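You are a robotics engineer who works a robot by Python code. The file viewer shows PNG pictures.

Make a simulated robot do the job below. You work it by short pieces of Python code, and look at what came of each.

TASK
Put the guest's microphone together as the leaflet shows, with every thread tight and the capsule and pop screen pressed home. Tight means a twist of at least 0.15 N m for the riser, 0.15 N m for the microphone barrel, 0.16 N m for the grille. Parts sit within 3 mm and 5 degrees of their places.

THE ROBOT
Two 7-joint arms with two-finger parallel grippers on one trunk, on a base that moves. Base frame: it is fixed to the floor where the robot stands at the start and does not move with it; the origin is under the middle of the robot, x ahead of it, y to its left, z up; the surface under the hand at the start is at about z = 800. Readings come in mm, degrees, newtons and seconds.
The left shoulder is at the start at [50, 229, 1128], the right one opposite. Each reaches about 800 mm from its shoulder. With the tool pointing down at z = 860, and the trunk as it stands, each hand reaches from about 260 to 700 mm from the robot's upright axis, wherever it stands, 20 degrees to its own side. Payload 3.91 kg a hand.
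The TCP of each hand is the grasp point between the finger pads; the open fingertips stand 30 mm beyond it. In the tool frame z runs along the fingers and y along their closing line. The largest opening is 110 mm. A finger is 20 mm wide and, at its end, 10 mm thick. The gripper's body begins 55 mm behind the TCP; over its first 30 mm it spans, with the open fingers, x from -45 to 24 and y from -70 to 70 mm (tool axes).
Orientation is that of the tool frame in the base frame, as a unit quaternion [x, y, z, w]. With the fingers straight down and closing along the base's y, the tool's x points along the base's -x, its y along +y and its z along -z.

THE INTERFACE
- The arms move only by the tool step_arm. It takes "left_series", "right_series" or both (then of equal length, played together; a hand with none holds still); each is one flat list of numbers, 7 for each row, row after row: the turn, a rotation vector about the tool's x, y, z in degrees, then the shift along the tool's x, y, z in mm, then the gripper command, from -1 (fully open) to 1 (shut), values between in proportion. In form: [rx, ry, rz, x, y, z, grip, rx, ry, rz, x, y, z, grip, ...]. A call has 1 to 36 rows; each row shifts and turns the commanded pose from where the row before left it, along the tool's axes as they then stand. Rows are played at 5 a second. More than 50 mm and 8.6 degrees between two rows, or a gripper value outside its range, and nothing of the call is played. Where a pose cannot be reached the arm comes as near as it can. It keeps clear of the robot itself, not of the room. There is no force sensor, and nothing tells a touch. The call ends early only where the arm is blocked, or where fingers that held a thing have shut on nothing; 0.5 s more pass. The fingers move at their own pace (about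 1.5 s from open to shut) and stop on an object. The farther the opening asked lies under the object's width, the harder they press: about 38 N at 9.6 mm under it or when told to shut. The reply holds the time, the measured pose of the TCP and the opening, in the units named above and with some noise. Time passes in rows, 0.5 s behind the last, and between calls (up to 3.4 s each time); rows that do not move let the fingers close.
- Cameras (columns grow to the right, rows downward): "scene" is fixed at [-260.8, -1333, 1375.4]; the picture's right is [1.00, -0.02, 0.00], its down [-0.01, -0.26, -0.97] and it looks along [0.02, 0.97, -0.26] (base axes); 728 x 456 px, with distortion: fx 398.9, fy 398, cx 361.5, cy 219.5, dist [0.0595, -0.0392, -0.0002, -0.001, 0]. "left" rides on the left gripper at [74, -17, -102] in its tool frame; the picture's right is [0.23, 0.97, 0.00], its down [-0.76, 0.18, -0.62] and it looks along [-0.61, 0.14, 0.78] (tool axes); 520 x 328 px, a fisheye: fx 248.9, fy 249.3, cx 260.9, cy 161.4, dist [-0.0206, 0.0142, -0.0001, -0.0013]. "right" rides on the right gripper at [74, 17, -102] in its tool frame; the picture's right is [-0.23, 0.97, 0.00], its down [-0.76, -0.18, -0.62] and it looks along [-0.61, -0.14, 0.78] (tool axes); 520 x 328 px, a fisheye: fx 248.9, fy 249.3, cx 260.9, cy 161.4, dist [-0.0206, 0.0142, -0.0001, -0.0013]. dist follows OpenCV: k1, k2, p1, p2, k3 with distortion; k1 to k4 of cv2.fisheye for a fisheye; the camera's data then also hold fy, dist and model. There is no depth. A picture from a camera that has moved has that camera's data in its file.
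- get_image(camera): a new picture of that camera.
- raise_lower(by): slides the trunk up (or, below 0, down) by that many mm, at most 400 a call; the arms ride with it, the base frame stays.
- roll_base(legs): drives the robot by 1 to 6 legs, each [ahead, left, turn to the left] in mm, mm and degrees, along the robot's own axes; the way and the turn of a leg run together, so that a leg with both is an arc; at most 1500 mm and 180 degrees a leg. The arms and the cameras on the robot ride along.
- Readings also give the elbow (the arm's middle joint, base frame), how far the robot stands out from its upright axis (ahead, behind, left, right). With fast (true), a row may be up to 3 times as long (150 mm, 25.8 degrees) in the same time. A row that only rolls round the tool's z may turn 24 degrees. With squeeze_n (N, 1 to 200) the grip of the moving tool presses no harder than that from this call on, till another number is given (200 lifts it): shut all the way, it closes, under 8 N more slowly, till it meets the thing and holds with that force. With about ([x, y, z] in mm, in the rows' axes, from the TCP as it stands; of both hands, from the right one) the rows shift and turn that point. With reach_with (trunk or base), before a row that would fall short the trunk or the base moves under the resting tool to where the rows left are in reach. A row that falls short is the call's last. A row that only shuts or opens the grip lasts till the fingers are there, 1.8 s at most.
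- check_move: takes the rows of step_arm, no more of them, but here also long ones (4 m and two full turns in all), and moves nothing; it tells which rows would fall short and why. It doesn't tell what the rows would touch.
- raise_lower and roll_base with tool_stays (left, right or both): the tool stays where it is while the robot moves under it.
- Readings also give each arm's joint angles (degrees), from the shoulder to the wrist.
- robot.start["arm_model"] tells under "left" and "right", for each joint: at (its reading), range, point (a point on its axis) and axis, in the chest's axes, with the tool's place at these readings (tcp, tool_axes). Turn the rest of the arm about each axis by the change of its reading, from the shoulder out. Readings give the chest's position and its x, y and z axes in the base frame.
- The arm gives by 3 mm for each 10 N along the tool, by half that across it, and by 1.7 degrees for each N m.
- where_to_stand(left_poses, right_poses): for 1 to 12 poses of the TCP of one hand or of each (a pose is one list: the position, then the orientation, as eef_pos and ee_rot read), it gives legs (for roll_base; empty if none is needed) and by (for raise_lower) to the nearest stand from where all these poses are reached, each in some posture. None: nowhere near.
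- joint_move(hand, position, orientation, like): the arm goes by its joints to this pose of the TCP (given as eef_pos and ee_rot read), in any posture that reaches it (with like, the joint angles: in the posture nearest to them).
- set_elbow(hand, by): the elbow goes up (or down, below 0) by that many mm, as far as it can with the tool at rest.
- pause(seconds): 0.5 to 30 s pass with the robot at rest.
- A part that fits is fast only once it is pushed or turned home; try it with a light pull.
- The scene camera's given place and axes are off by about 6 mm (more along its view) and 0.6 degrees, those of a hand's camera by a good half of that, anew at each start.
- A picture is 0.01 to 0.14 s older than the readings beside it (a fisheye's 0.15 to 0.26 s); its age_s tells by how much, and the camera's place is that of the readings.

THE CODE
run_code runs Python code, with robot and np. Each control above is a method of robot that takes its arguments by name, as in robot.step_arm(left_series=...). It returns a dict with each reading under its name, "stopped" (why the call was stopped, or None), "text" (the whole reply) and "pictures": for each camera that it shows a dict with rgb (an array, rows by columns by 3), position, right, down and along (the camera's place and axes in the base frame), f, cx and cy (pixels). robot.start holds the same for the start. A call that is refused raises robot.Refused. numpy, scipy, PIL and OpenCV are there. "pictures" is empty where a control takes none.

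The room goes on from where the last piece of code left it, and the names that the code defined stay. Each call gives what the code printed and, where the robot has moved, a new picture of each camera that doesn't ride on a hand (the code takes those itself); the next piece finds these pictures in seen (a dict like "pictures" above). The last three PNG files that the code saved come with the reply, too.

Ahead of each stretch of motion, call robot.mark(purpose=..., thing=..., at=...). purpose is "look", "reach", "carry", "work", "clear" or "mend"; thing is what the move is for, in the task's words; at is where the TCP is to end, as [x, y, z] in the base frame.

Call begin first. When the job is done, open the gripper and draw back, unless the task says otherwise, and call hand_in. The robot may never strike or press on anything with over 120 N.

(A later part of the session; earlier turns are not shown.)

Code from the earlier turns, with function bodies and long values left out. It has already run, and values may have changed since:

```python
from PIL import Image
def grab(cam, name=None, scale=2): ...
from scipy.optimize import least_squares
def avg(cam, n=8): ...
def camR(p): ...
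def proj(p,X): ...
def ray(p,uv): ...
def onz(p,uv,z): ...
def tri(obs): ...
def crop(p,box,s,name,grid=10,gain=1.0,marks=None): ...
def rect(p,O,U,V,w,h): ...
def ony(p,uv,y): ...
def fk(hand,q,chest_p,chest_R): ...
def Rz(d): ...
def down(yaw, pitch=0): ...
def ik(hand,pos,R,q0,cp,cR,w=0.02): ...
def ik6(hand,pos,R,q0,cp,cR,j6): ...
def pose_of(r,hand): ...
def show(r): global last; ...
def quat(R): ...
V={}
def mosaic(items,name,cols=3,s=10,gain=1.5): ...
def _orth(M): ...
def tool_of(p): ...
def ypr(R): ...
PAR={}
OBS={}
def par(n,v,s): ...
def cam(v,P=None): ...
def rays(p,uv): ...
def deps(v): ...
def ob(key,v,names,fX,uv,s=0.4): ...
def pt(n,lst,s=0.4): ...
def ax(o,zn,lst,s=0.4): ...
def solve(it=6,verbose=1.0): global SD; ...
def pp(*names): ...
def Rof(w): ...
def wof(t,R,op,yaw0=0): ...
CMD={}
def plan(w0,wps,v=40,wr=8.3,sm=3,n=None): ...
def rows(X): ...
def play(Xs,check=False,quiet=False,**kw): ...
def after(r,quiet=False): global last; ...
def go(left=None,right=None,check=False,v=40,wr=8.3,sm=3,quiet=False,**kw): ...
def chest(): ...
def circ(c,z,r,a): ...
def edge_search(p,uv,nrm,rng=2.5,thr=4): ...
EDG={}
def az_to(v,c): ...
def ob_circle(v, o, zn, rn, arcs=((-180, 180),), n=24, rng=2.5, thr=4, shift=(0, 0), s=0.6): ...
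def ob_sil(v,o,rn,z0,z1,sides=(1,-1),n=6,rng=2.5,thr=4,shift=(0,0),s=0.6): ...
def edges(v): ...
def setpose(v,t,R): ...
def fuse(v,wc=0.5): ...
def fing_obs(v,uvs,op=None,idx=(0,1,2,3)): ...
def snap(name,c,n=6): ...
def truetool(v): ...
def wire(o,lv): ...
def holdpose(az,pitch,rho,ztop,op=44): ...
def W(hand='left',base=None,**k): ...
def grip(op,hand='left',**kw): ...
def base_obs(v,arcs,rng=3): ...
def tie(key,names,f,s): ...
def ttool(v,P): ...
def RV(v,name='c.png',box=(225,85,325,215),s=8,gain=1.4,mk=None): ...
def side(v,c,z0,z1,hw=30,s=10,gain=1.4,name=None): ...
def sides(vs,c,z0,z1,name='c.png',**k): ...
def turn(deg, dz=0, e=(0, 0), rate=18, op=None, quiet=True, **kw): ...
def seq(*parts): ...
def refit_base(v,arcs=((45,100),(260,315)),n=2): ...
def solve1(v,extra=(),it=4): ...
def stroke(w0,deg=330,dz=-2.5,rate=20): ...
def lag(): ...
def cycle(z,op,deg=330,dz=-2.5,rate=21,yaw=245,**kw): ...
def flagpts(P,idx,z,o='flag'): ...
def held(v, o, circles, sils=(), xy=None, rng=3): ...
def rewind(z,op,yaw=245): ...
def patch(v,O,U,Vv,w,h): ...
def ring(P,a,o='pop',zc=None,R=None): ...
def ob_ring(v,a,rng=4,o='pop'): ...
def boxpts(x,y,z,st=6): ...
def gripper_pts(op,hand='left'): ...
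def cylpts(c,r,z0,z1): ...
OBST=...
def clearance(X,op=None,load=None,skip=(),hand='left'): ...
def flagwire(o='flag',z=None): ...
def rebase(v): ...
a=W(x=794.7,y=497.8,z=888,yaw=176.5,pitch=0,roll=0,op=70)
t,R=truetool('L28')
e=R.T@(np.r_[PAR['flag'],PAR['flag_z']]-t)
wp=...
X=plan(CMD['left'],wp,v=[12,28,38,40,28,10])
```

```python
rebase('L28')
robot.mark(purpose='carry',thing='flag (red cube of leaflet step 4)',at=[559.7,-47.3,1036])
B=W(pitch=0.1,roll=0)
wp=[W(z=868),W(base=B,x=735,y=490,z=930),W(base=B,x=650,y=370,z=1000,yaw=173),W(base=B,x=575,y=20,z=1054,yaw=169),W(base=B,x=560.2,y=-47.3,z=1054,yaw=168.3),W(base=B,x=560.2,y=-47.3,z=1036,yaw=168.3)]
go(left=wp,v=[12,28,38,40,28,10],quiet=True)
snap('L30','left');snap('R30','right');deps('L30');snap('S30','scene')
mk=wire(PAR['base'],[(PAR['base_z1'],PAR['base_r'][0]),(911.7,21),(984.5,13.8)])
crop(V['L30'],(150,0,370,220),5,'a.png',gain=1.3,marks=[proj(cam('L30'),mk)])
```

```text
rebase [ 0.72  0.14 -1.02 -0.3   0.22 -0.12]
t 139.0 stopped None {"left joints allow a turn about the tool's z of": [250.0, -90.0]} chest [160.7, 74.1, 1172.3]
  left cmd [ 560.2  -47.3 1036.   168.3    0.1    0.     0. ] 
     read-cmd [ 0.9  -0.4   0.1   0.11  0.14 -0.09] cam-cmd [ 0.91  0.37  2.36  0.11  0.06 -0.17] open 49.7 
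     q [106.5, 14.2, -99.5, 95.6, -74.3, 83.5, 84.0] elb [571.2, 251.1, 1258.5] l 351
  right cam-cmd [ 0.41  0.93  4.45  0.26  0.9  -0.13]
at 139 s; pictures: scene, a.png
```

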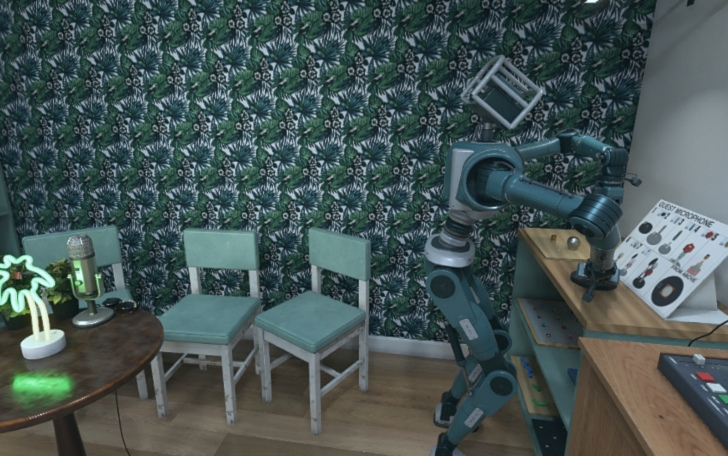

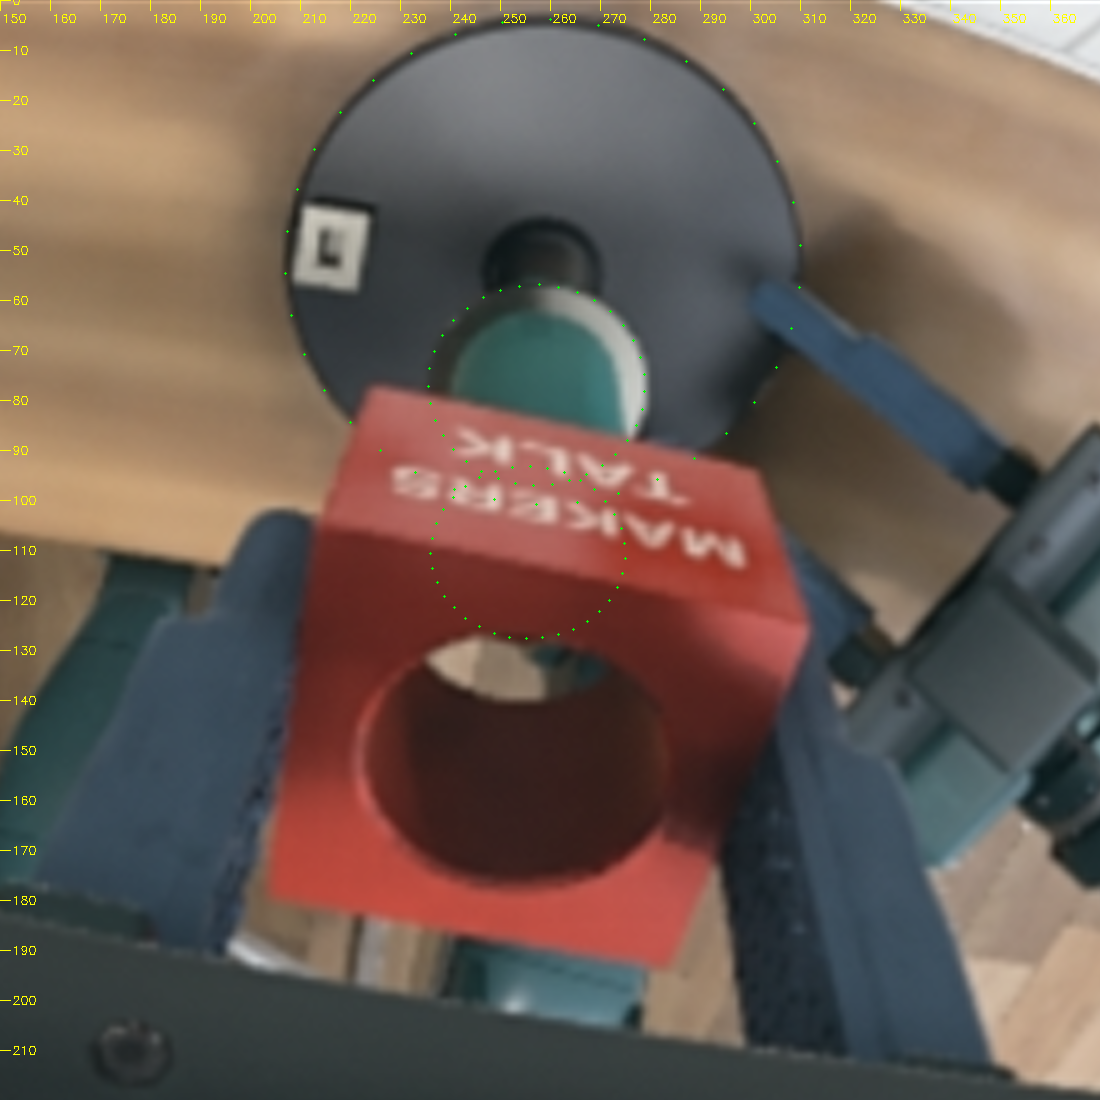

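```python
par('mcol_z',911.7,1.0); par('mtop_z',984.5,1.0)
pt('sock',[('L30',(216.2,49.5))],0.4)
for it in range(2):
    base_obs('L30',[(40,80),(245,320)]); ob_circle('L30','base','mcol_z','col_r',[(-80,100)],36); ob_circle('L30','base','mcol_z','bar_r',[(-60,70)],36); solve1('L30')
# socket block corners
par('sock_yaw',-11.7,5);par('sock_w',[11,8.5],3)
def sockpts(P,w=None):
    c=np.array([[-1,1],[1,1],[1,-1],[-1,-1]])*(P['sock_w'] if w is None else w); return np.c_[c@Rz(P['sock_yaw'][0])[:2,:2].T,np.zeros(4)]+P['sock']
ob('sockc','L6',['sock','sock_yaw','sock_w'],sockpts,[(223.5,25.2),(255.2,17.6),(258.2,41.8),(228.3,47.8)])
ob('sockc','L13',['sock','sock_yaw','sock_w'],sockpts,[(296,31.3),(324.8,50.8),(308.8,72.3),(280.3,53.8)])
ob('sockc','L30',['sock','sock_yaw','sock_w'],sockpts,[(208.3,56.8),(210.6,40.8),(224,42.2),(221.6,58.4)])
solve(3,9); pp('base','sock','sock_yaw','sock_w','mcol_z'); d=PAR['sock'][:2]-PAR['base'];print('sock az',np.degrees(np.arctan2(d[1],d[0]))-90,np.linalg.norm(d))
def fitflag(v,top,bot):
    p=cam(v); h=PAR['flag_z'][0]-PAR['tray_z'][0]
    def F(x):
        P={'f':x[:2],'f_yaw':x[3:4],'flag_h':PAR['flag_h']}
        return np.r_[(proj(p,flagpts(P,(0,1,2,3),x[2],'f'))-top).ravel(),(proj(p,flagpts(P,(0,1),x[2]-h,'f'))-bot).ravel()]
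    s=least_squares(F,np.r_[truetool(v)[0],-11]); return s.x,s.fun
x,res=fitflag('L30',[(312,125.3),(283.4,193.5),(203,178.6),(213.5,104.5)],[(301,93.7),(224.2,77)])
t,R=truetool('L30');print('flag',x,res,'tool',t,ypr(R),'base-flag',PAR['base']-x[:2])
held('L30','fh',[(t[2]-0.5,'hole_r',[(-180,180)])])
```

```text
base [559.72 -47.4 ] +- [0.22 0.24]
sock [570.67   5.48 834.06] +- [0.25 0.27 0.63]
sock_yaw [-11.84] +- [0.4]
sock_w [10.31  8.18] +- [0.1 0.1]
mcol_z [911.9] +- [0.79]
sock az -11.695828691196596 54.003794784685766
flag [ 557.35  -42.01 1018.76  -16.71] [-12.02  -7.39 -12.98 -14.03  -4.66 -17.56   1.14 -12.01  -8.46  -2.46
  44.91  68.67] tool [ 561.26  -47.4  1036.6 ] [168.39  -0.22  -0.1 ] base-flag [ 2.37 -5.39]
fh [560.21 -47.5 ] base-part [-0.49  0.09] in tool [-1.01  0.3   0.5 ] rms 0.75
at 139 s; pictures: none, as the robot has not moved
```

```python
def fitflag(v,top,bot,bi=(0,3),ti=(0,1,2,3),z0=None):
    p=cam(v); h=PAR['flag_z'][0]-PAR['tray_z'][0]
    def F(x):
        P={'f':x[:2],'f_yaw':x[3:4],'flag_h':PAR['flag_h']}
        r=(proj(p,flagpts(P,ti,x[2],'f'))-top).ravel()
        return r if bot is None else np.r_[r,(proj(p,flagpts(P,bi,x[2]-h,'f'))-bot).ravel()]
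    s=least_squares(F,np.r_[PAR['base'],z0 or truetool(v)[0][2],-11]); return s.x,s.fun
x,res=fitflag('L30',[(312,125.3),(283.4,193.5),(203,178.6),(213.5,104.5)],[(301,93.7),(224.2,77)])
d=PAR['base']-x[:2];print('flag',x,res,'base-flag',d)
assert np.abs(d-[-0.49,0.09]).max()<0.8
rebase('L30'); d=(d+[-0.49,0.09])/2
robot.mark(purpose='carry',thing='flag (red cube of leaflet step 4)',at=[559.7,-47.4,952])
a=W(dx=d[0],dy=d[1],z=1027,pitch=0.1,roll=0)
go(left=[a,W(base=a,z=1006)],v=5,quiet=True)
snap('L31','left');deps('L31')
crop(V['L31'],(150,0,370,220),4,'a.png',gain=1.3,marks=[proj(cam('L31'),mk)])
```

```text
flag [ 559.89  -46.83 1035.58  -11.79] [-0.21 -0.01  0.04 -0.19  0.19  0.37 -0.2  -0.4   0.13  0.44  0.11 -0.1 ] base-flag [-0.17 -0.57]
rebase [ 1.06 -0.1   0.6   0.09  0.12 -0.1 ]
t 141.1 stopped None {"left joints allow a turn about the tool's z of": [250.0, -90.0]} chest [160.7, 74.2, 1172.3]
  left cmd [ 560.93  -47.64 1006.    168.39    0.1     0.      0.  ] 
     read-cmd [ 1.07 -0.06  0.7   0.02  0.03 -0.1 ] cam-cmd [-0.63 -0.86  1.87  0.03  0.05 -0.08] open 49.7 
     q [103.7, 13.8, -101.7, 96.2, -77.3, 80.6, 84.7] elb [577.2, 249.3, 1242.0] l 351
  right cam-cmd [ 0.41  0.93  4.44  0.27  0.89 -0.13]
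at 141 s; pictures: scene, a.png
```

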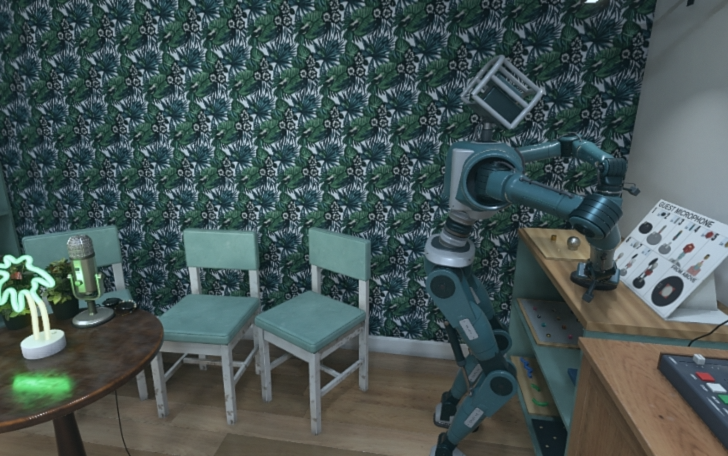

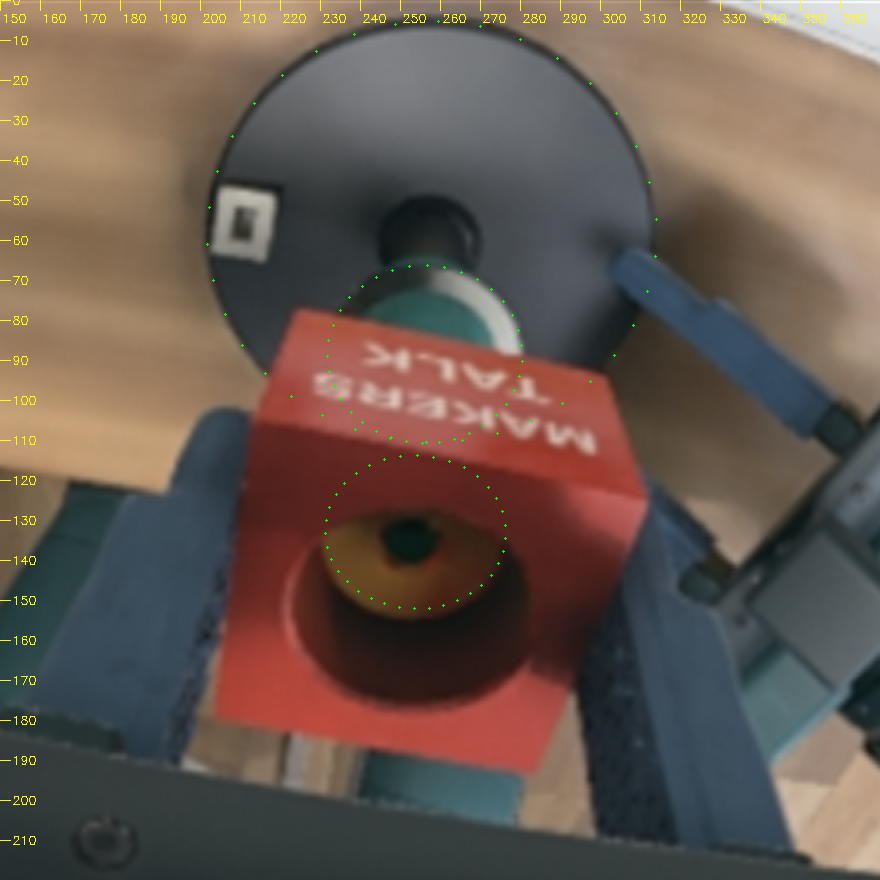

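```python
go(left=[W(z=958),W(z=950.5)],v=[12,4],quiet=True)
snap('L32','left');deps('L32')
crop(V['L32'],(150,0,370,220),4,'a.png',gain=1.3,marks=[proj(cam('L32'),mk)])
```

```text
t 142.9 stopped None {"left joints allow a turn about the tool's z of": [250.0, -110.0]} chest [160.9, 74.1, 1172.4]
  left cmd [560.93 -47.64 950.5  168.39   0.1    0.     0.  ] 
     read-cmd [ 1.27 -0.96  3.6   0.02  0.15 -0.2 ] cam-cmd [-0.33 -1.64  4.28 -0.12  0.03 -0.27] open 49.7 
     q [98.7, 13.0, -105.3, 95.8, -82.3, 76.2, 85.5] elb [581.2, 241.7, 1215.1] l 344
  right cam-cmd [ 0.05  1.01  4.44  0.26  0.85 -0.15]
at 143 s; pictures: scene, a.png
```

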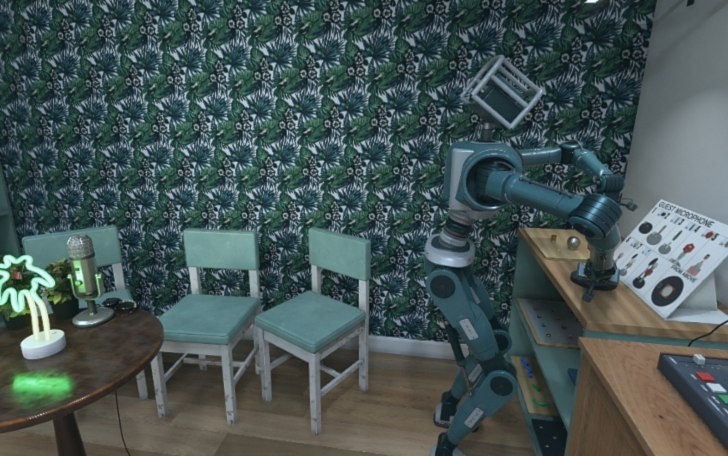

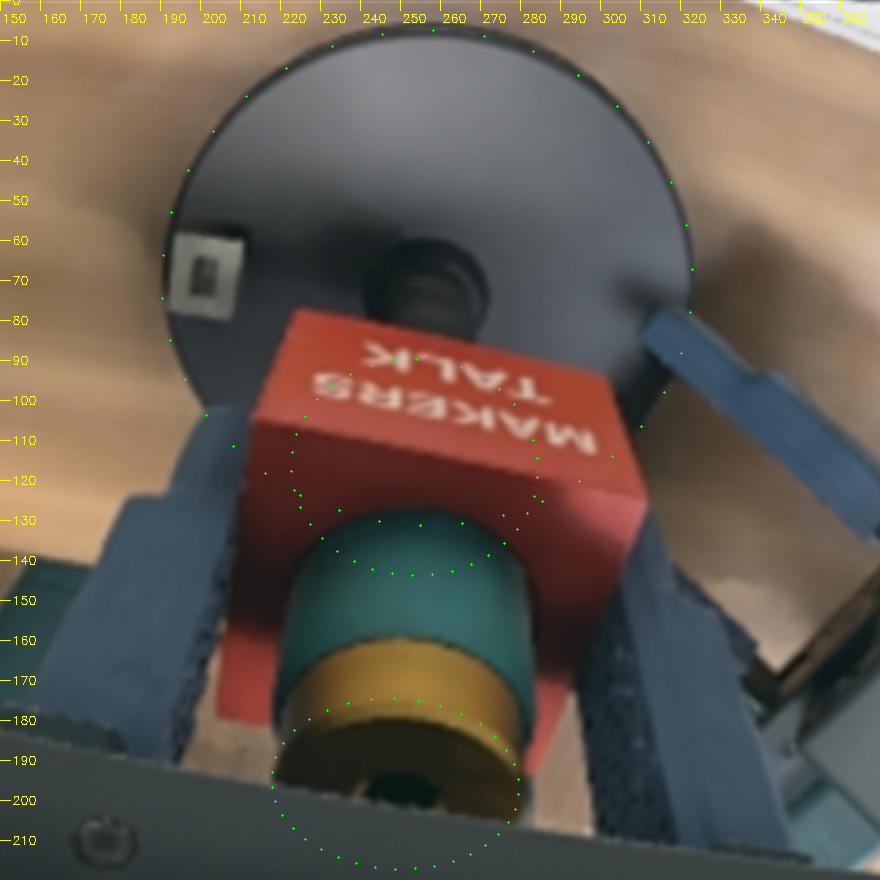

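```python
del OBST['flag']; OBST['mic']=np.vstack([OBST['mic'],boxpts((-25,25),(-25,25),(912,953),4)@Rz(-11.7).T+np.r_[PAR['base'],0]])
robot.mark(purpose='clear',thing='flag (red cube of leaflet step 4)',at=[560.5,-47.6,1030])
play({'left':np.array([CMD['left'],W(dz=2),W(dz=2,op=66)])},quiet=True)
snap('L33','left')
c=PAR['caps_t']; print(c)
robot.mark(purpose='reach',thing='capsule',at=[c[0],c[1],895])
wp=[W(z=1040),W(x=575,y=70,z=1035,op=55),W(x=c[0],y=c[1]-10,z=935,op=42,pitch=0),W(x=c[0],y=c[1],z=895,op=42,pitch=0)]
X=plan(CMD['left'],wp,v=[28,36,38,20]); clearance(X)
play({'left':X},quiet=True)
snap('L34','left');deps('L34')
crop(V['L34'],(0,0,520,230),3,'b.png',grid=20,gain=1.3)
crop(V['L34'],(225,65,290,130),12,'a.png',gain=1.3,marks=[proj(cam('L34'),c)])
sides(['R6','R27'],c,800,860,hw=25,s=8)
```

```text
t 143.6 stopped None {"left joints allow a turn about the tool's z of": [250.0, -90.0]} chest [161.7, 73.4, 1172.9]
  left cmd [560.93 -47.64 952.5  168.39   0.1    0.    66.  ] 
     read-cmd [ 1.27 -1.16 -1.8   0.02 -0.42 -0.26] cam-cmd [ 1.1  -1.17 -0.47 -0.1  -0.35 -0.18] open 65.8 
     q [98.7, 13.0, -105.7, 96.2, -83.0, 75.8, 86.0] elb [581.2, 242.8, 1209.7] l 345
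  right cam-cmd [ 0.41  1.03  4.46  0.27  0.9  -0.13]
[614.68 352.16 842.64]
19 rows {'leaflet': (999, 0), 'pop': (999, 0), 'grille': (40.2, 17), 'caps': (23.4, 19), 'mic': (8.0, 0), 'wall': (202.5, 19)}
t 147.7 stopped None {"left joints allow a turn about the tool's z of": [210.0, -130.0]} chest [161.8, 73.4, 1173.2]
  left cmd [614.68 352.16 895.   168.39   0.     0.    42.  ] 
     read-cmd [ 1.92 -0.56 -0.6  -0.1  -0.13  0.1 ] cam-cmd [ 0.07 -1.16  0.14 -0.14 -0.16  0.16] open 41.6 
     q [95.8, 83.3, -113.3, 115.2, -97.0, 73.7, 37.6] elb [414.7, 558.0, 1172.5] l 624
  right cam-cmd [ 0.4   0.94  4.42  0.27  0.88 -0.13]
at 148 s; pictures: scene, b.png, a.png, c.png
```

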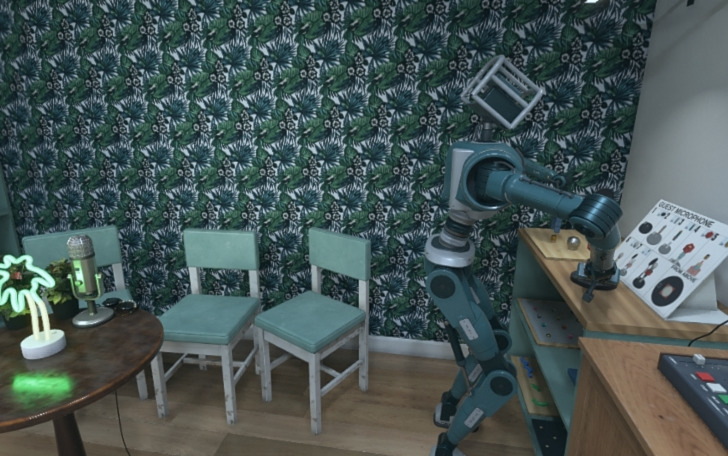

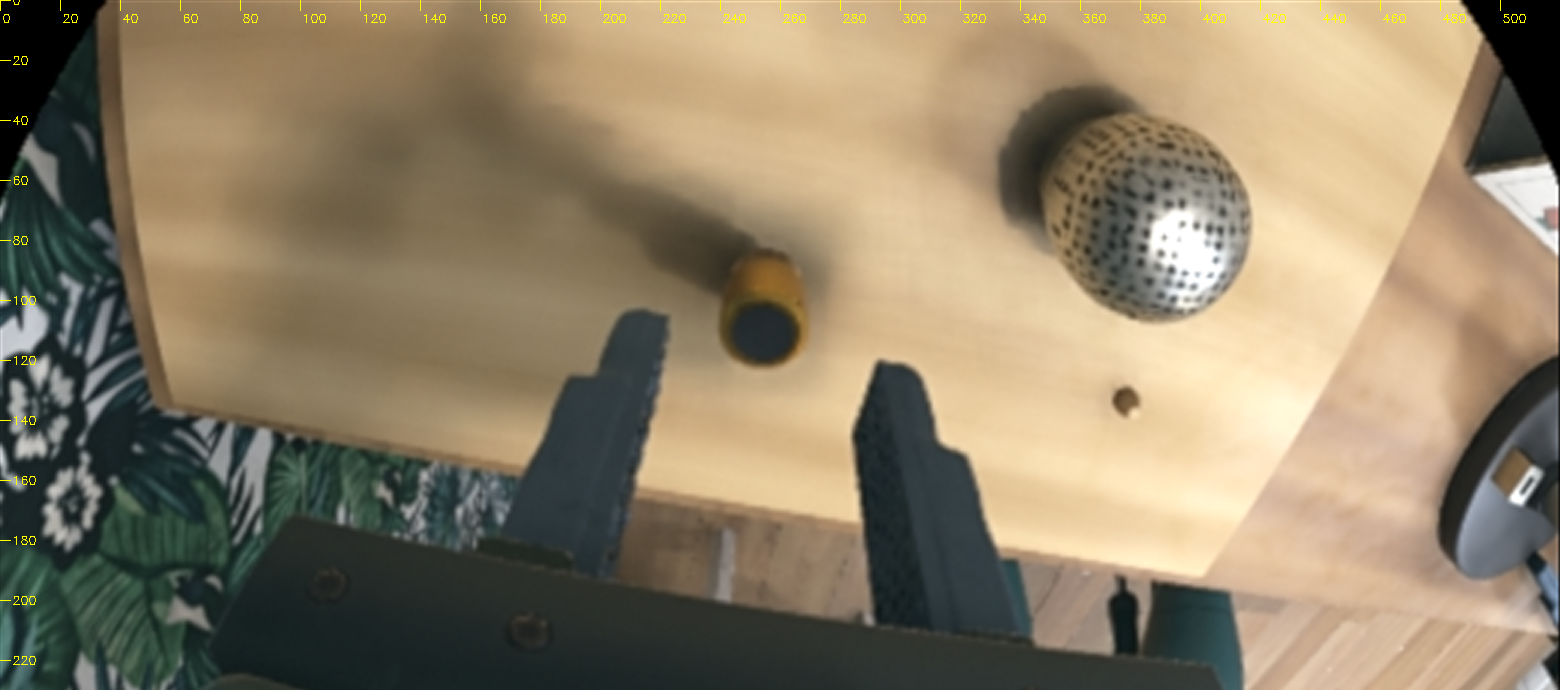

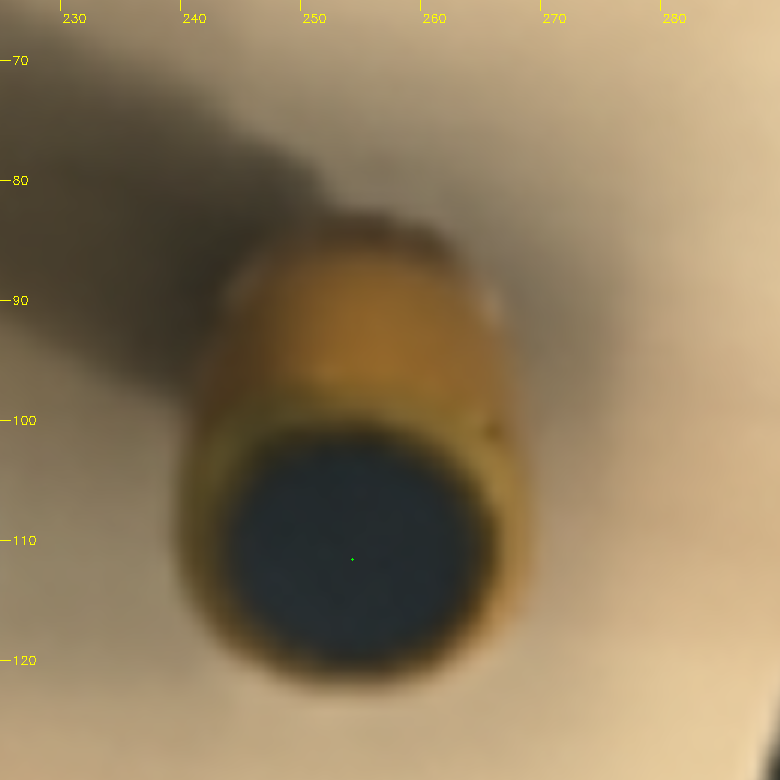

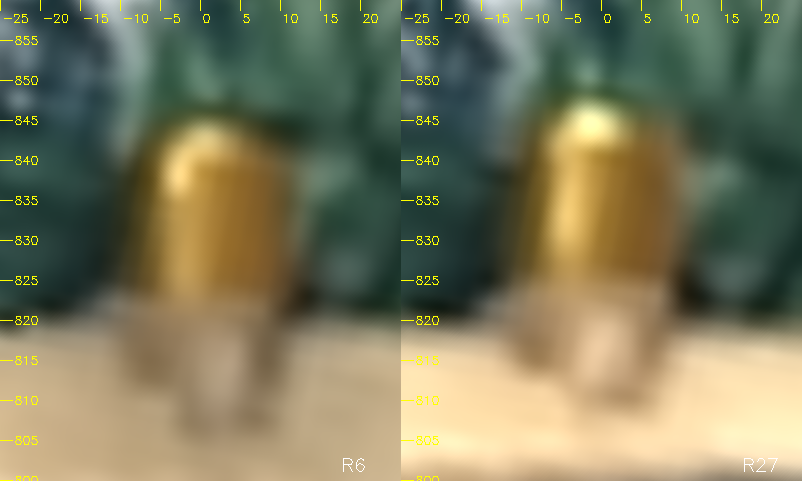

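```python
par('cap',PAR['caps_t'][:2],20);par('cap_z2',843,10);par('cap_r2',8,2);par('cap_r',10.5,2);par('cap_z1',840,5);par('cap_z0',822,5)
tie('capt',['cap','cap_z2','caps_t'],lambda P:np.r_[P['cap'],P['cap_z2']]-P['caps_t'],0.02)
pt('caps_t',[('L34',(254.8,111))]); pt('tray_c',[('L34',(402,192.5))],0.7); pt('sock',[('L34',(508,162.3))],0.7)
def ob_sphere(v,a,rng=3):
    p=cam(v); d=PAR['grille_c']-p['position']; D=np.linalg.norm(d); d/=D; r=PAR['gr_r'][0]
    u=np.array([0,0,1.])-d*d[2]; u/=np.linalg.norm(u); w=np.cross(d,u); a=np.radians(a)
    X=PAR['grille_c']-d*r*r/D+r*np.sqrt(1-(r/D)**2)*(np.outer(np.cos(a),u)+np.outer(np.sin(a),w))
    uv=proj(p,X); n=uv-proj(p,PAR['grille_c']); n/=np.linalg.norm(n,axis=1)[:,None]; E=edge_search(V[v],uv,n,rng,3); EDG[(v,'gr','','')]=E
    def f(P):
        p=cam(v,P); return (np.linalg.norm(np.cross(rays(p,E),P['grille_c']-p['position']),axis=1)-P['gr_r'][0])*p['f']/D/0.6
    OBS[('grille_sph',v)]=(deps(v)+['grille_c','gr_r'],f,0.6)
par('gr_r',24,3)
for it in range(2):
    ob_circle('L34','cap','cap_z2','cap_r2',n=24,rng=1.5); ob_sil('L34','cap','cap_r',826,838,n=5,rng=2,thr=2); ob_sil('L3','cap','cap_r',826,838,n=5,rng=2,thr=2);ob_circle('L3','cap','cap_z0','cap_r',[(-60,60)],n=24)
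    ob_sphere('L34',np.arange(-105,106,10.));ob_sphere('L2',np.arange(-120,121,15.));ob_sphere('L3',np.arange(-60,61,10.))
    solve(2,9)
pp('cap','cap_z2','cap_r2','cap_r','cap_z0','grille_c','gr_r','v_L34')
rebase('L34')
robot.mark(purpose='reach',thing='capsule',at=[*PAR['cap'],855.5])
go(left=[W(x=PAR['cap'][0],y=PAR['cap'][1],z=855.8,pitch=0,roll=0,op=36)],v=14,quiet=True)
snap('L35','left');deps('L35')
for it in range(3):
    ob_circle('L35','cap','cap_z2','cap_r2',n=24,rng=2.5);ob_sphere('L35',np.arange(-105,106,10.)); solve1('L35')
t,R=truetool('L35');print('cap in tool',R.T@(PAR['caps_t']-t),'world',PAR['caps_t']-t)
mk=wire(PAR['cap'],[(PAR['cap_z2'],PAR['cap_r2'][0]),(PAR['cap_z0'],PAR['cap_r'][0])])
crop(V['L35'],(190,60,470,170),5.5,'a.png',gain=1.3,marks=[proj(cam('L35'),mk)]+edges('L35'))
```

```text
cap [614.65 352.03] +- [0.36 0.39]
cap_z2 [842.89] +- [0.64]
cap_r2 [8.9] +- [0.11]
cap_r [10.64] +- [0.13]
cap_z0 [821.89] +- [1.04]
grille_c [651.62 260.86 842.07] +- [0.31 0.33 0.7 ]
gr_r [24.67] +- [0.16]
v_L34 [ 0.22  0.28 -0.58  0.02 -0.04 -0.01] +- [0.41 0.39 0.5  0.07 0.06 0.06]
rebase [ 1.57 -1.01  0.24 -0.1  -0.12  0.16]
t 149.3 stopped None {"left joints allow a turn about the tool's z of": [210.0, -130.0]} chest [161.0, 74.0, 1173.9]
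  left cmd [614.65 352.03 855.8  168.3    0.     0.    36.  ] 
     read-cmd [-0.15 -0.13 -2.4  -0.   -0.13  0.1 ] cam-cmd [-1.   -0.47  0.07  0.01  0.02  0.12] open 34.7 
     q [91.9, 80.5, -117.5, 112.5, -100.1, 66.2, 38.8] elb [423.0, 551.0, 1168.2] l 619
  right cam-cmd [ 0.53  0.92  4.41  0.26  0.88 -0.13]
cap in tool [-0.66 -0.04 10.1 ] world [ -0.62   0.16 -10.1 ]
at 149 s; pictures: scene, a.png
```

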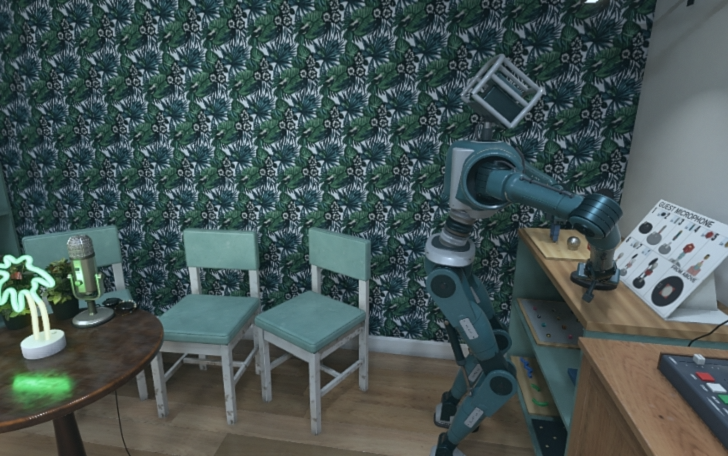

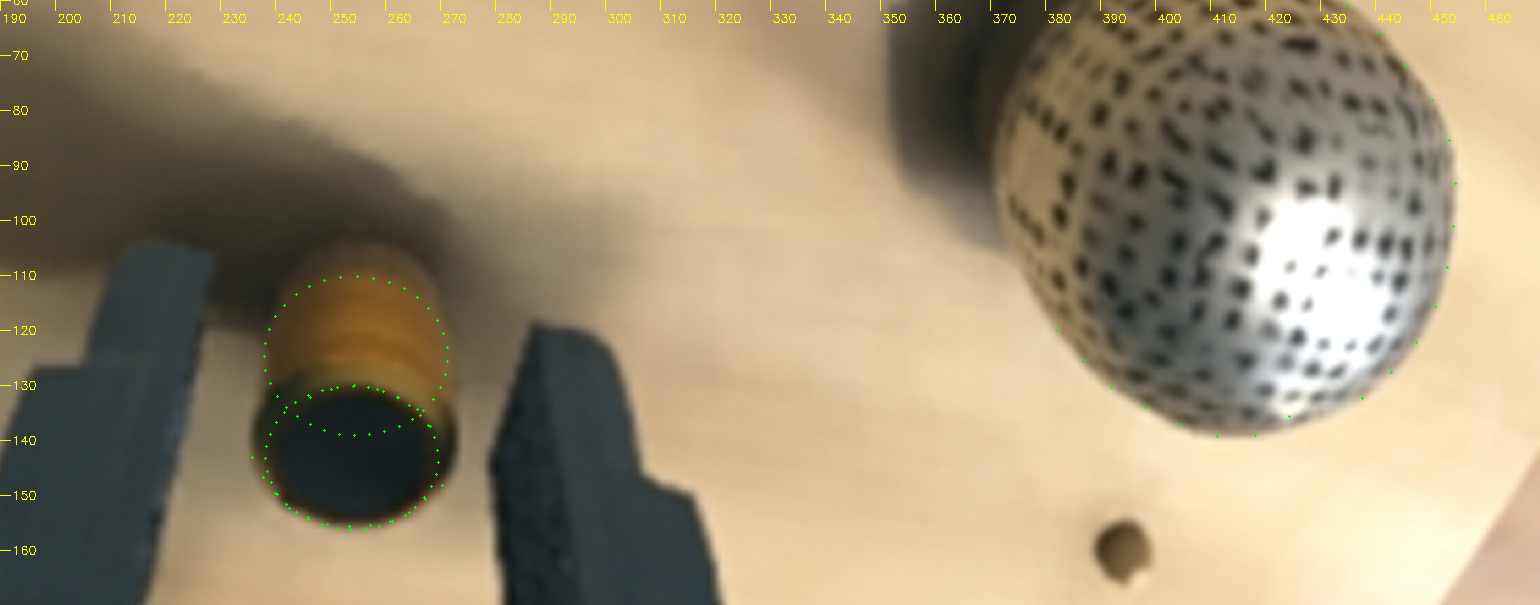

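```python
play({'left':np.array([CMD['left'],W(dx=-0.3,dz=1.5,op=30),W(dx=-0.3,dz=1.5,op=0)])},quiet=True,squeeze_n=30)
snap('L36','left');snap('R36','right')
assert 17<last['left_opening']<24
CMD['left'][2]-=1.5
robot.mark(purpose='carry',thing='capsule',at=[559.7,-47.4,1038])
wp=[W(dz=22),W(x=605,y=320,z=945),W(x=568,y=10,z=1055),W(x=560,y=-47.4,z=1055),W(x=560,y=-47.4,z=1039)]
X=plan(CMD['left'],wp,v=[11,28,40,26,9]); clearance(X,op=21,load=cylpts([0,0],11,12,44),skip=('caps',))
play({'left':X},quiet=True)
snap('L37','left');deps('L37');snap('S37','scene')
mk=wire(PAR['base'],[(PAR['base_z1'],PAR['base_r'][0]),(985.5,13.8),(973.5,15.8)])
crop(V['L37'],(195,0,325,170),7,'a.png',gain=1.3,marks=[proj(cam('L37'),mk)])
crop(V['L36'],(195,70,325,170),7,'b.png',gain=1.3)
```

```text
t 150.4 stopped None {"left joints allow a turn about the tool's z of": [210.0, -130.0]} chest [161.1, 74.0, 1173.9]
  left cmd [614.35 352.03 857.3  168.3    0.     0.     0.  ] 
     read-cmd [ 0.25 -0.33 -0.6  -0.   -0.09 -0.24] cam-cmd [-0.79 -0.91  0.55 -0.01 -0.15 -0.17] open 20.4 
     q [92.0, 80.8, -117.3, 113.1, -100.5, 66.7, 39.1] elb [424.2, 553.0, 1167.6] l 621
  right cam-cmd [ 0.52  0.93  4.4   0.26  0.88 -0.13]
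19 rows {'leaflet': (999, 0), 'pop': (999, 0), 'grille': (40.1, 4), 'mic': (10.2, 19), 'wall': (202.6, 0)}
t 154.7 stopped None {"left joints allow a turn about the tool's z of": [250.0, -90.0]} chest [160.9, 74.3, 1172.6]
  left cmd [ 560.   -47.4 1039.   168.3    0.     0.     0. ] 
     read-cmd [-0.7  -0.5  -2.6  -0.   -0.09 -0.24] cam-cmd [-1.87 -0.25 -1.55 -0.04 -0.28 -0.31] open 20.4 
     q [106.7, 14.1, -99.5, 96.2, -74.5, 83.4, 84.6] elb [572.7, 245.9, 1258.7] l 347
  right cam-cmd [ 0.41  0.93  4.44  0.27  0.89 -0.13]
at 155 s; pictures: scene, a.png, b.png
```

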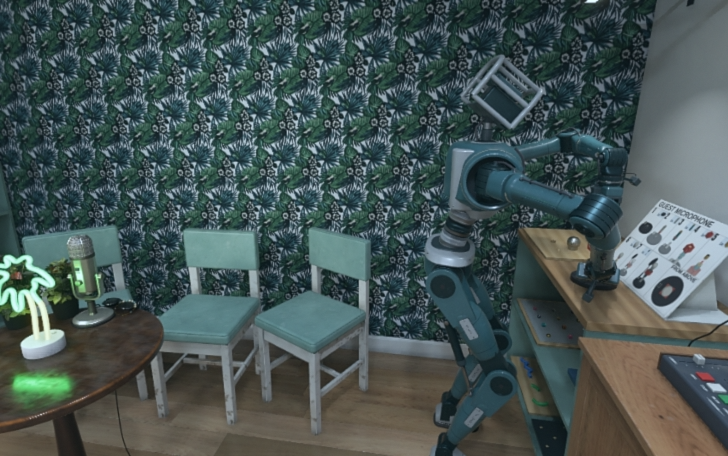

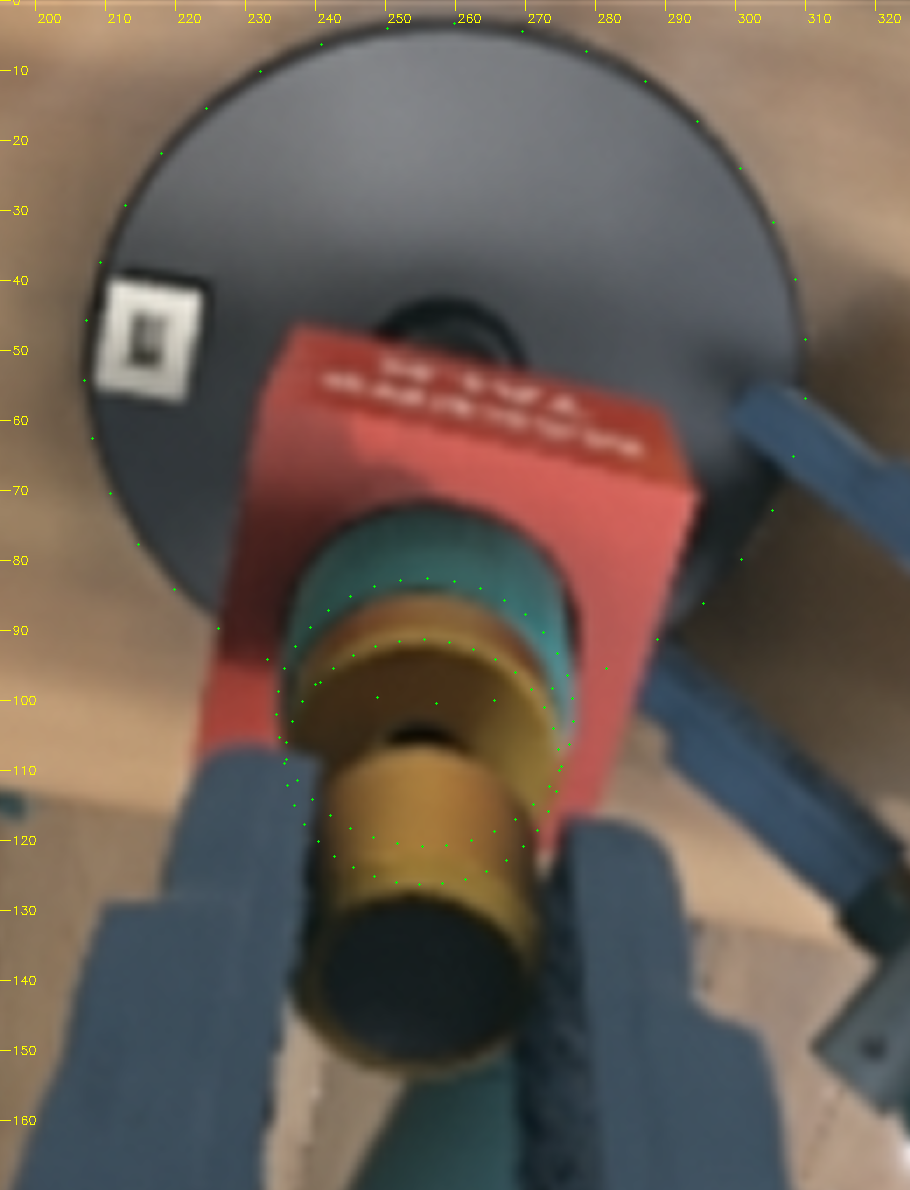

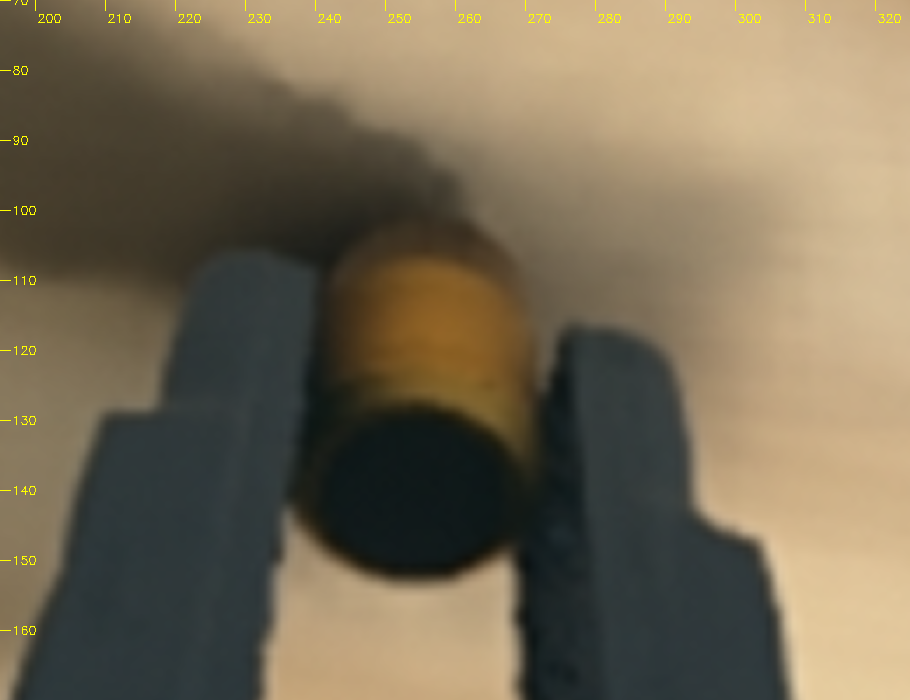

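```python
pt('sock',[('L37',(216.1,48.3))],0.4); deps('L36')
par('mtop',PAR['base'],1.0); par('mtop_z',985.3,2.0)
for v in ('L26','L31'): refit_base(v,((30,80),(245,330)))
pt('sock',[('L31',(210.8,55.5))],0.4)
for it in range(3):
    base_obs('L37',[(40,80),(245,320)]); ob_circle('L37','mtop','mtop_z','bar_r2',[(-95,-60),(60,100)],48,rng=1.5); ob_sil('L37','mtop','bar_r',958,971,n=5,rng=1.5)
    ob_circle('L31','mtop','mtop_z','bar_r2',[(110,250)],48,rng=3)
    ob_sil('L26','mtop','bar_r',940,971,n=8,rng=3); ob_circle('L26','mtop','mtop_z','bar_r2',[(85,125),(235,275)],48,rng=3)
    ob_circle('L36','cap','cap_z2','cap_r2',n=24,rng=2.5);ob_sphere('L36',np.arange(-105,106,10.))
    solve(2,9)
pp('base','mtop','mtop_z','cap','cap_z2','cap_z0','v_L37','v_L36','v_L35')
t6=truetool('L36')[0]; t,R=truetool('L37'); dz=t[2]-t6[2]; print(t6,t,ypr(R))
c1=held('L37','ct',[(PAR['cap_z2'][0]+dz,'cap_r2',[(-180,180)])],rng=1.5)
c2=held('L37','cb',[(PAR['cap_z0'][0]+dz,'cap_r',[(-60,60)])],rng=2)
print(PAR['mtop']-c1,PAR['mtop']-c2,'cap bottom',PAR['cap_z0']+dz)
print(fitflag('L37',[(294.8,70.3),(232.7,56.6)],[(289.6,58.5),(237,45.8)],ti=(0,3),z0=953))
crop(V['L37'],(215,60,300,160),10,'a.png',gain=1.3,marks=[proj(cam('L37'),np.vstack([wire(PAR['mtop'],[(PAR['mtop_z'],13.8),(PAR['mtop_z'],4.5)]),wire(c1,[(PAR['cap_z2']+dz,8.9),(PAR['cap_z0']+dz,10.6)])]))])
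```

```text
L26 true-cmd [-0.76  0.5  -4.29] axis in tool [-0.37  0.75]
L31 true-cmd [ 0.02 -0.53  1.43] axis in tool [-1.36 -0.51]
base [559.73 -47.28] +- [0.2  0.21]
mtop [559.73 -47.21] +- [0.27 0.26]
mtop_z [987.02] +- [0.62]
cap [614.37 351.99] +- [0.33 0.32]
cap_z2 [843.16] +- [0.59]
cap_z0 [821.83] +- [1.01]
v_L37 [-0.11  0.66 -0.32  0.02 -0.02 -0.01] +- [0.35 0.47 0.55 0.06 0.06 0.07]
v_L36 [ 0.22 -0.93  2.03 -0.01  0.02 -0.03] +- [0.34 0.32 0.37 0.07 0.07 0.06]
v_L35 [ 0.06 -0.81 -0.51 -0.01 -0.01  0.02] +- [0.35 0.32 0.37 0.07 0.07 0.06]
[613.84 351.36 854.8 ] [ 558.65  -47.78 1037.35] [168.29   0.12  -0.23]
ct [559.08 -47.08] base-part [ 0.65 -0.2 ] in tool [ 0.25 -0.73 11.64] rms 0.54
cb [559.54 -47.49] base-part [0.19 0.21] in tool [ 0.75 -0.33 32.98] rms 0.39
[ 0.65 -0.14] [0.18 0.27] cap bottom [1004.37]
(array([560.31, -47.78, 954.24, -11.82]), array([-0.06,  0.25, -0.19, -0.29,  0.05, -0.3 ,  0.24,  0.35]))
at 155 s; pictures: a.png
```

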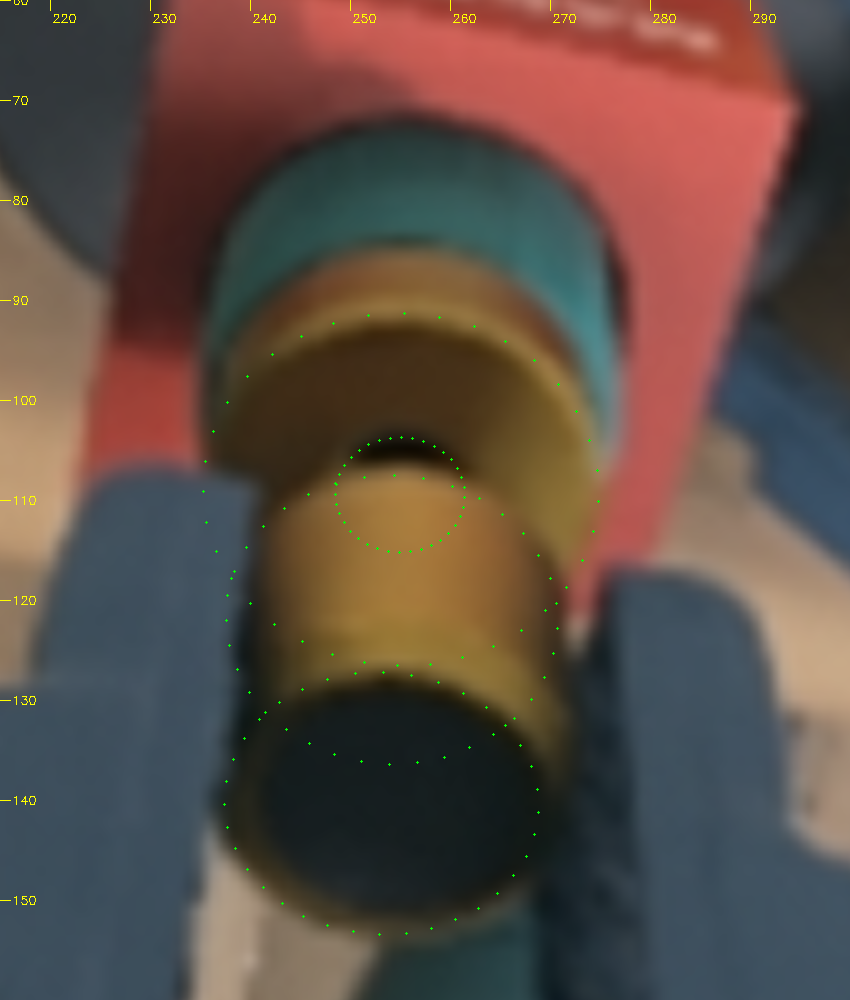

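```python
rebase('L37')
robot.mark(purpose='work',thing='capsule',at=[559.2,-47.7,1020])
a=W(dx=0.45,dy=0.05,z=1032)
go(left=[a,W(base=a,z=1020)],v=3,sm=2,quiet=True)
def mic_view(v,flag=True):
    deps(v)
    for it in range(3):
        base_obs(v,[(40,80),(245,320)])
        if flag: ob_flag_edges(v)
        solve1(v)
    t,R=truetool(v); print(v,'true',t,'true-cmd',t-V[v]['cmd'][:3]); return t
par('mf',[560.3,-47.8],1);par('mf_yaw',-11.8,1);par('mf_z',954.2,2)
def ob_line(key,v,names,fAB,ss,rng=2.5,s=0.6):
    p=cam(v); A,B=fAB(PAR); X=A+np.outer(ss,B-A); uv=proj(p,X); t=proj(p,X+(B-A)*.01)-uv; t/=np.linalg.norm(t,axis=1)[:,None]
    E=edge_search(V[v],uv,np.stack([-t[:,1],t[:,0]],1),rng,3); EDG[(v,key,'','')]=E
    def f(P):
        p=cam(v,P); A,B=fAB(P); n=np.cross(A-p['position'],B-p['position']); return rays(p,E)@(n/np.linalg.norm(n))*p['f']/s
    if len(E): OBS[(key,v)]=(deps(v)+names,f,s)
def ob_flag_edges(v):
    N=['mf','mf_yaw','mf_z','flag_h']
    ob_line('mf01',v,N,lambda P:flagpts(P,(0,1),P['mf_z'][0],'mf'),np.linspace(.08,.6,7))
    ob_line('mf32',v,N,lambda P:flagpts(P,(3,2),P['mf_z'][0],'mf'),np.linspace(.08,.6,7))
    ob_line('mf03',v,N,lambda P:flagpts(P,(0,3),P['mf_z'][0],'mf'),np.linspace(.08,.6,7))
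    ob_line('mf03b',v,N,lambda P:flagpts(P,(0,3),P['mf_z'][0]-39.7,'mf'),np.linspace(.08,.92,9))
mic_view('L37');solve(2,9);pp('mf','mf_yaw','mf_z');print(truetool('L37')[0])
snap('L38','left');mic_view('L38')
Image.fromarray(np.hstack([crop(V[v],(215,60,300,160),8,None,gain=1.5) for v in ('L37','L38')])).save('a.png')
```

```text
rebase [-1.35 -0.38 -1.65 -0.01 -0.12 -0.23]
t 156.3 stopped None {"left joints allow a turn about the tool's z of": [250.0, -90.0]} chest [160.9, 74.3, 1172.6]
  left cmd [ 559.1   -47.73 1020.    168.29   -0.12   -0.23    0.  ] 
     read-cmd [-0.7   0.53  2.4   0.01  0.03 -0.01] cam-cmd [ 0.45 -0.25  3.01  0.07 -0.14  0.05] open 20.4 
     q [105.3, 14.1, -100.6, 96.6, -76.1, 81.9, 84.9] elb [576.6, 248.4, 1250.1] l 350
  right cam-cmd [ 0.4   0.93  4.44  0.27  0.89 -0.13]
L37 true [ 558.78  -47.77 1037.25] true-cmd [-1.22 -0.37 -1.75]
mf [560.1  -47.83] +- [0.46 0.29]
mf_yaw [-11.77] +- [0.48]
mf_z [954.16] +- [1.17]
[ 558.65  -47.77 1037.31]
L38 true [ 559.18  -47.33 1023.  ] true-cmd [0.08 0.39 3.  ]
at 156 s; pictures: scene, a.png
```

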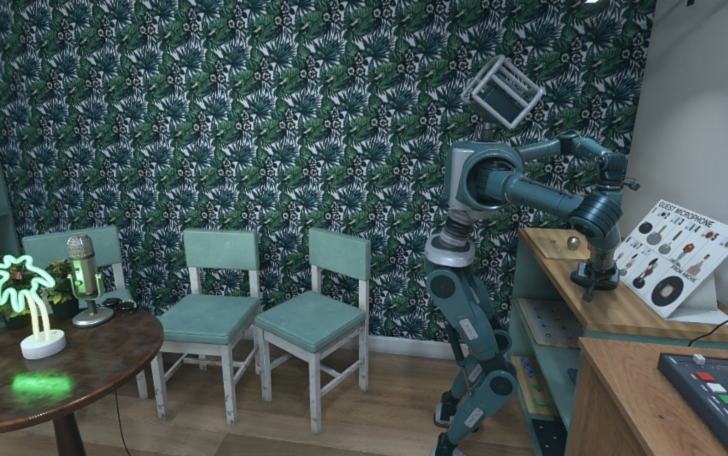

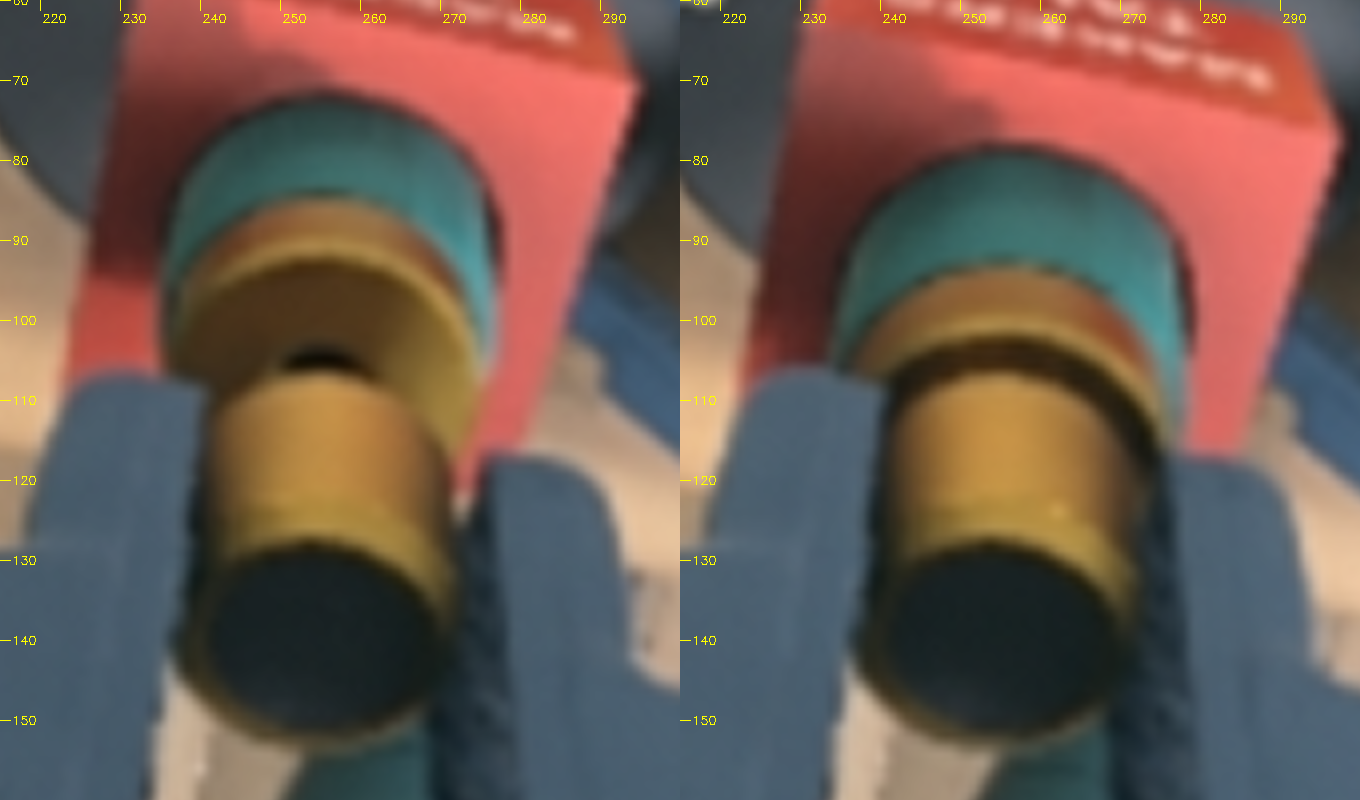

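```python
go(left=[W(z=1012.5)],v=2,sm=2,quiet=True)
snap('L39','left');mic_view('L39')
Image.fromarray(np.hstack([crop(V[v],(215,60,300,160),8,None,gain=1.5) for v in ('L38','L39')])).save('a.png')
```

```text
t 157.4 stopped None {"left joints allow a turn about the tool's z of": [260.0, -90.0]} chest [162.2, 74.2, 1172.5]
  left cmd [ 559.1   -47.73 1012.5   168.29   -0.12   -0.23    0.  ] 
     read-cmd [-0.5   0.53  6.9   0.01 -0.08 -0.02] cam-cmd [ 0.21 -0.1   7.89 -0.03 -0.22  0.01] open 20.4 
     q [105.1, 14.0, -100.8, 96.6, -76.4, 81.7, 85.0] elb [573.8, 248.7, 1249.4] l 349
  right cam-cmd [ 0.27  0.99  4.47  0.26  0.86 -0.16]
L39 true [ 559.23  -47.47 1019.87] true-cmd [0.14 0.25 7.37]
at 157 s; pictures: scene, a.png
```

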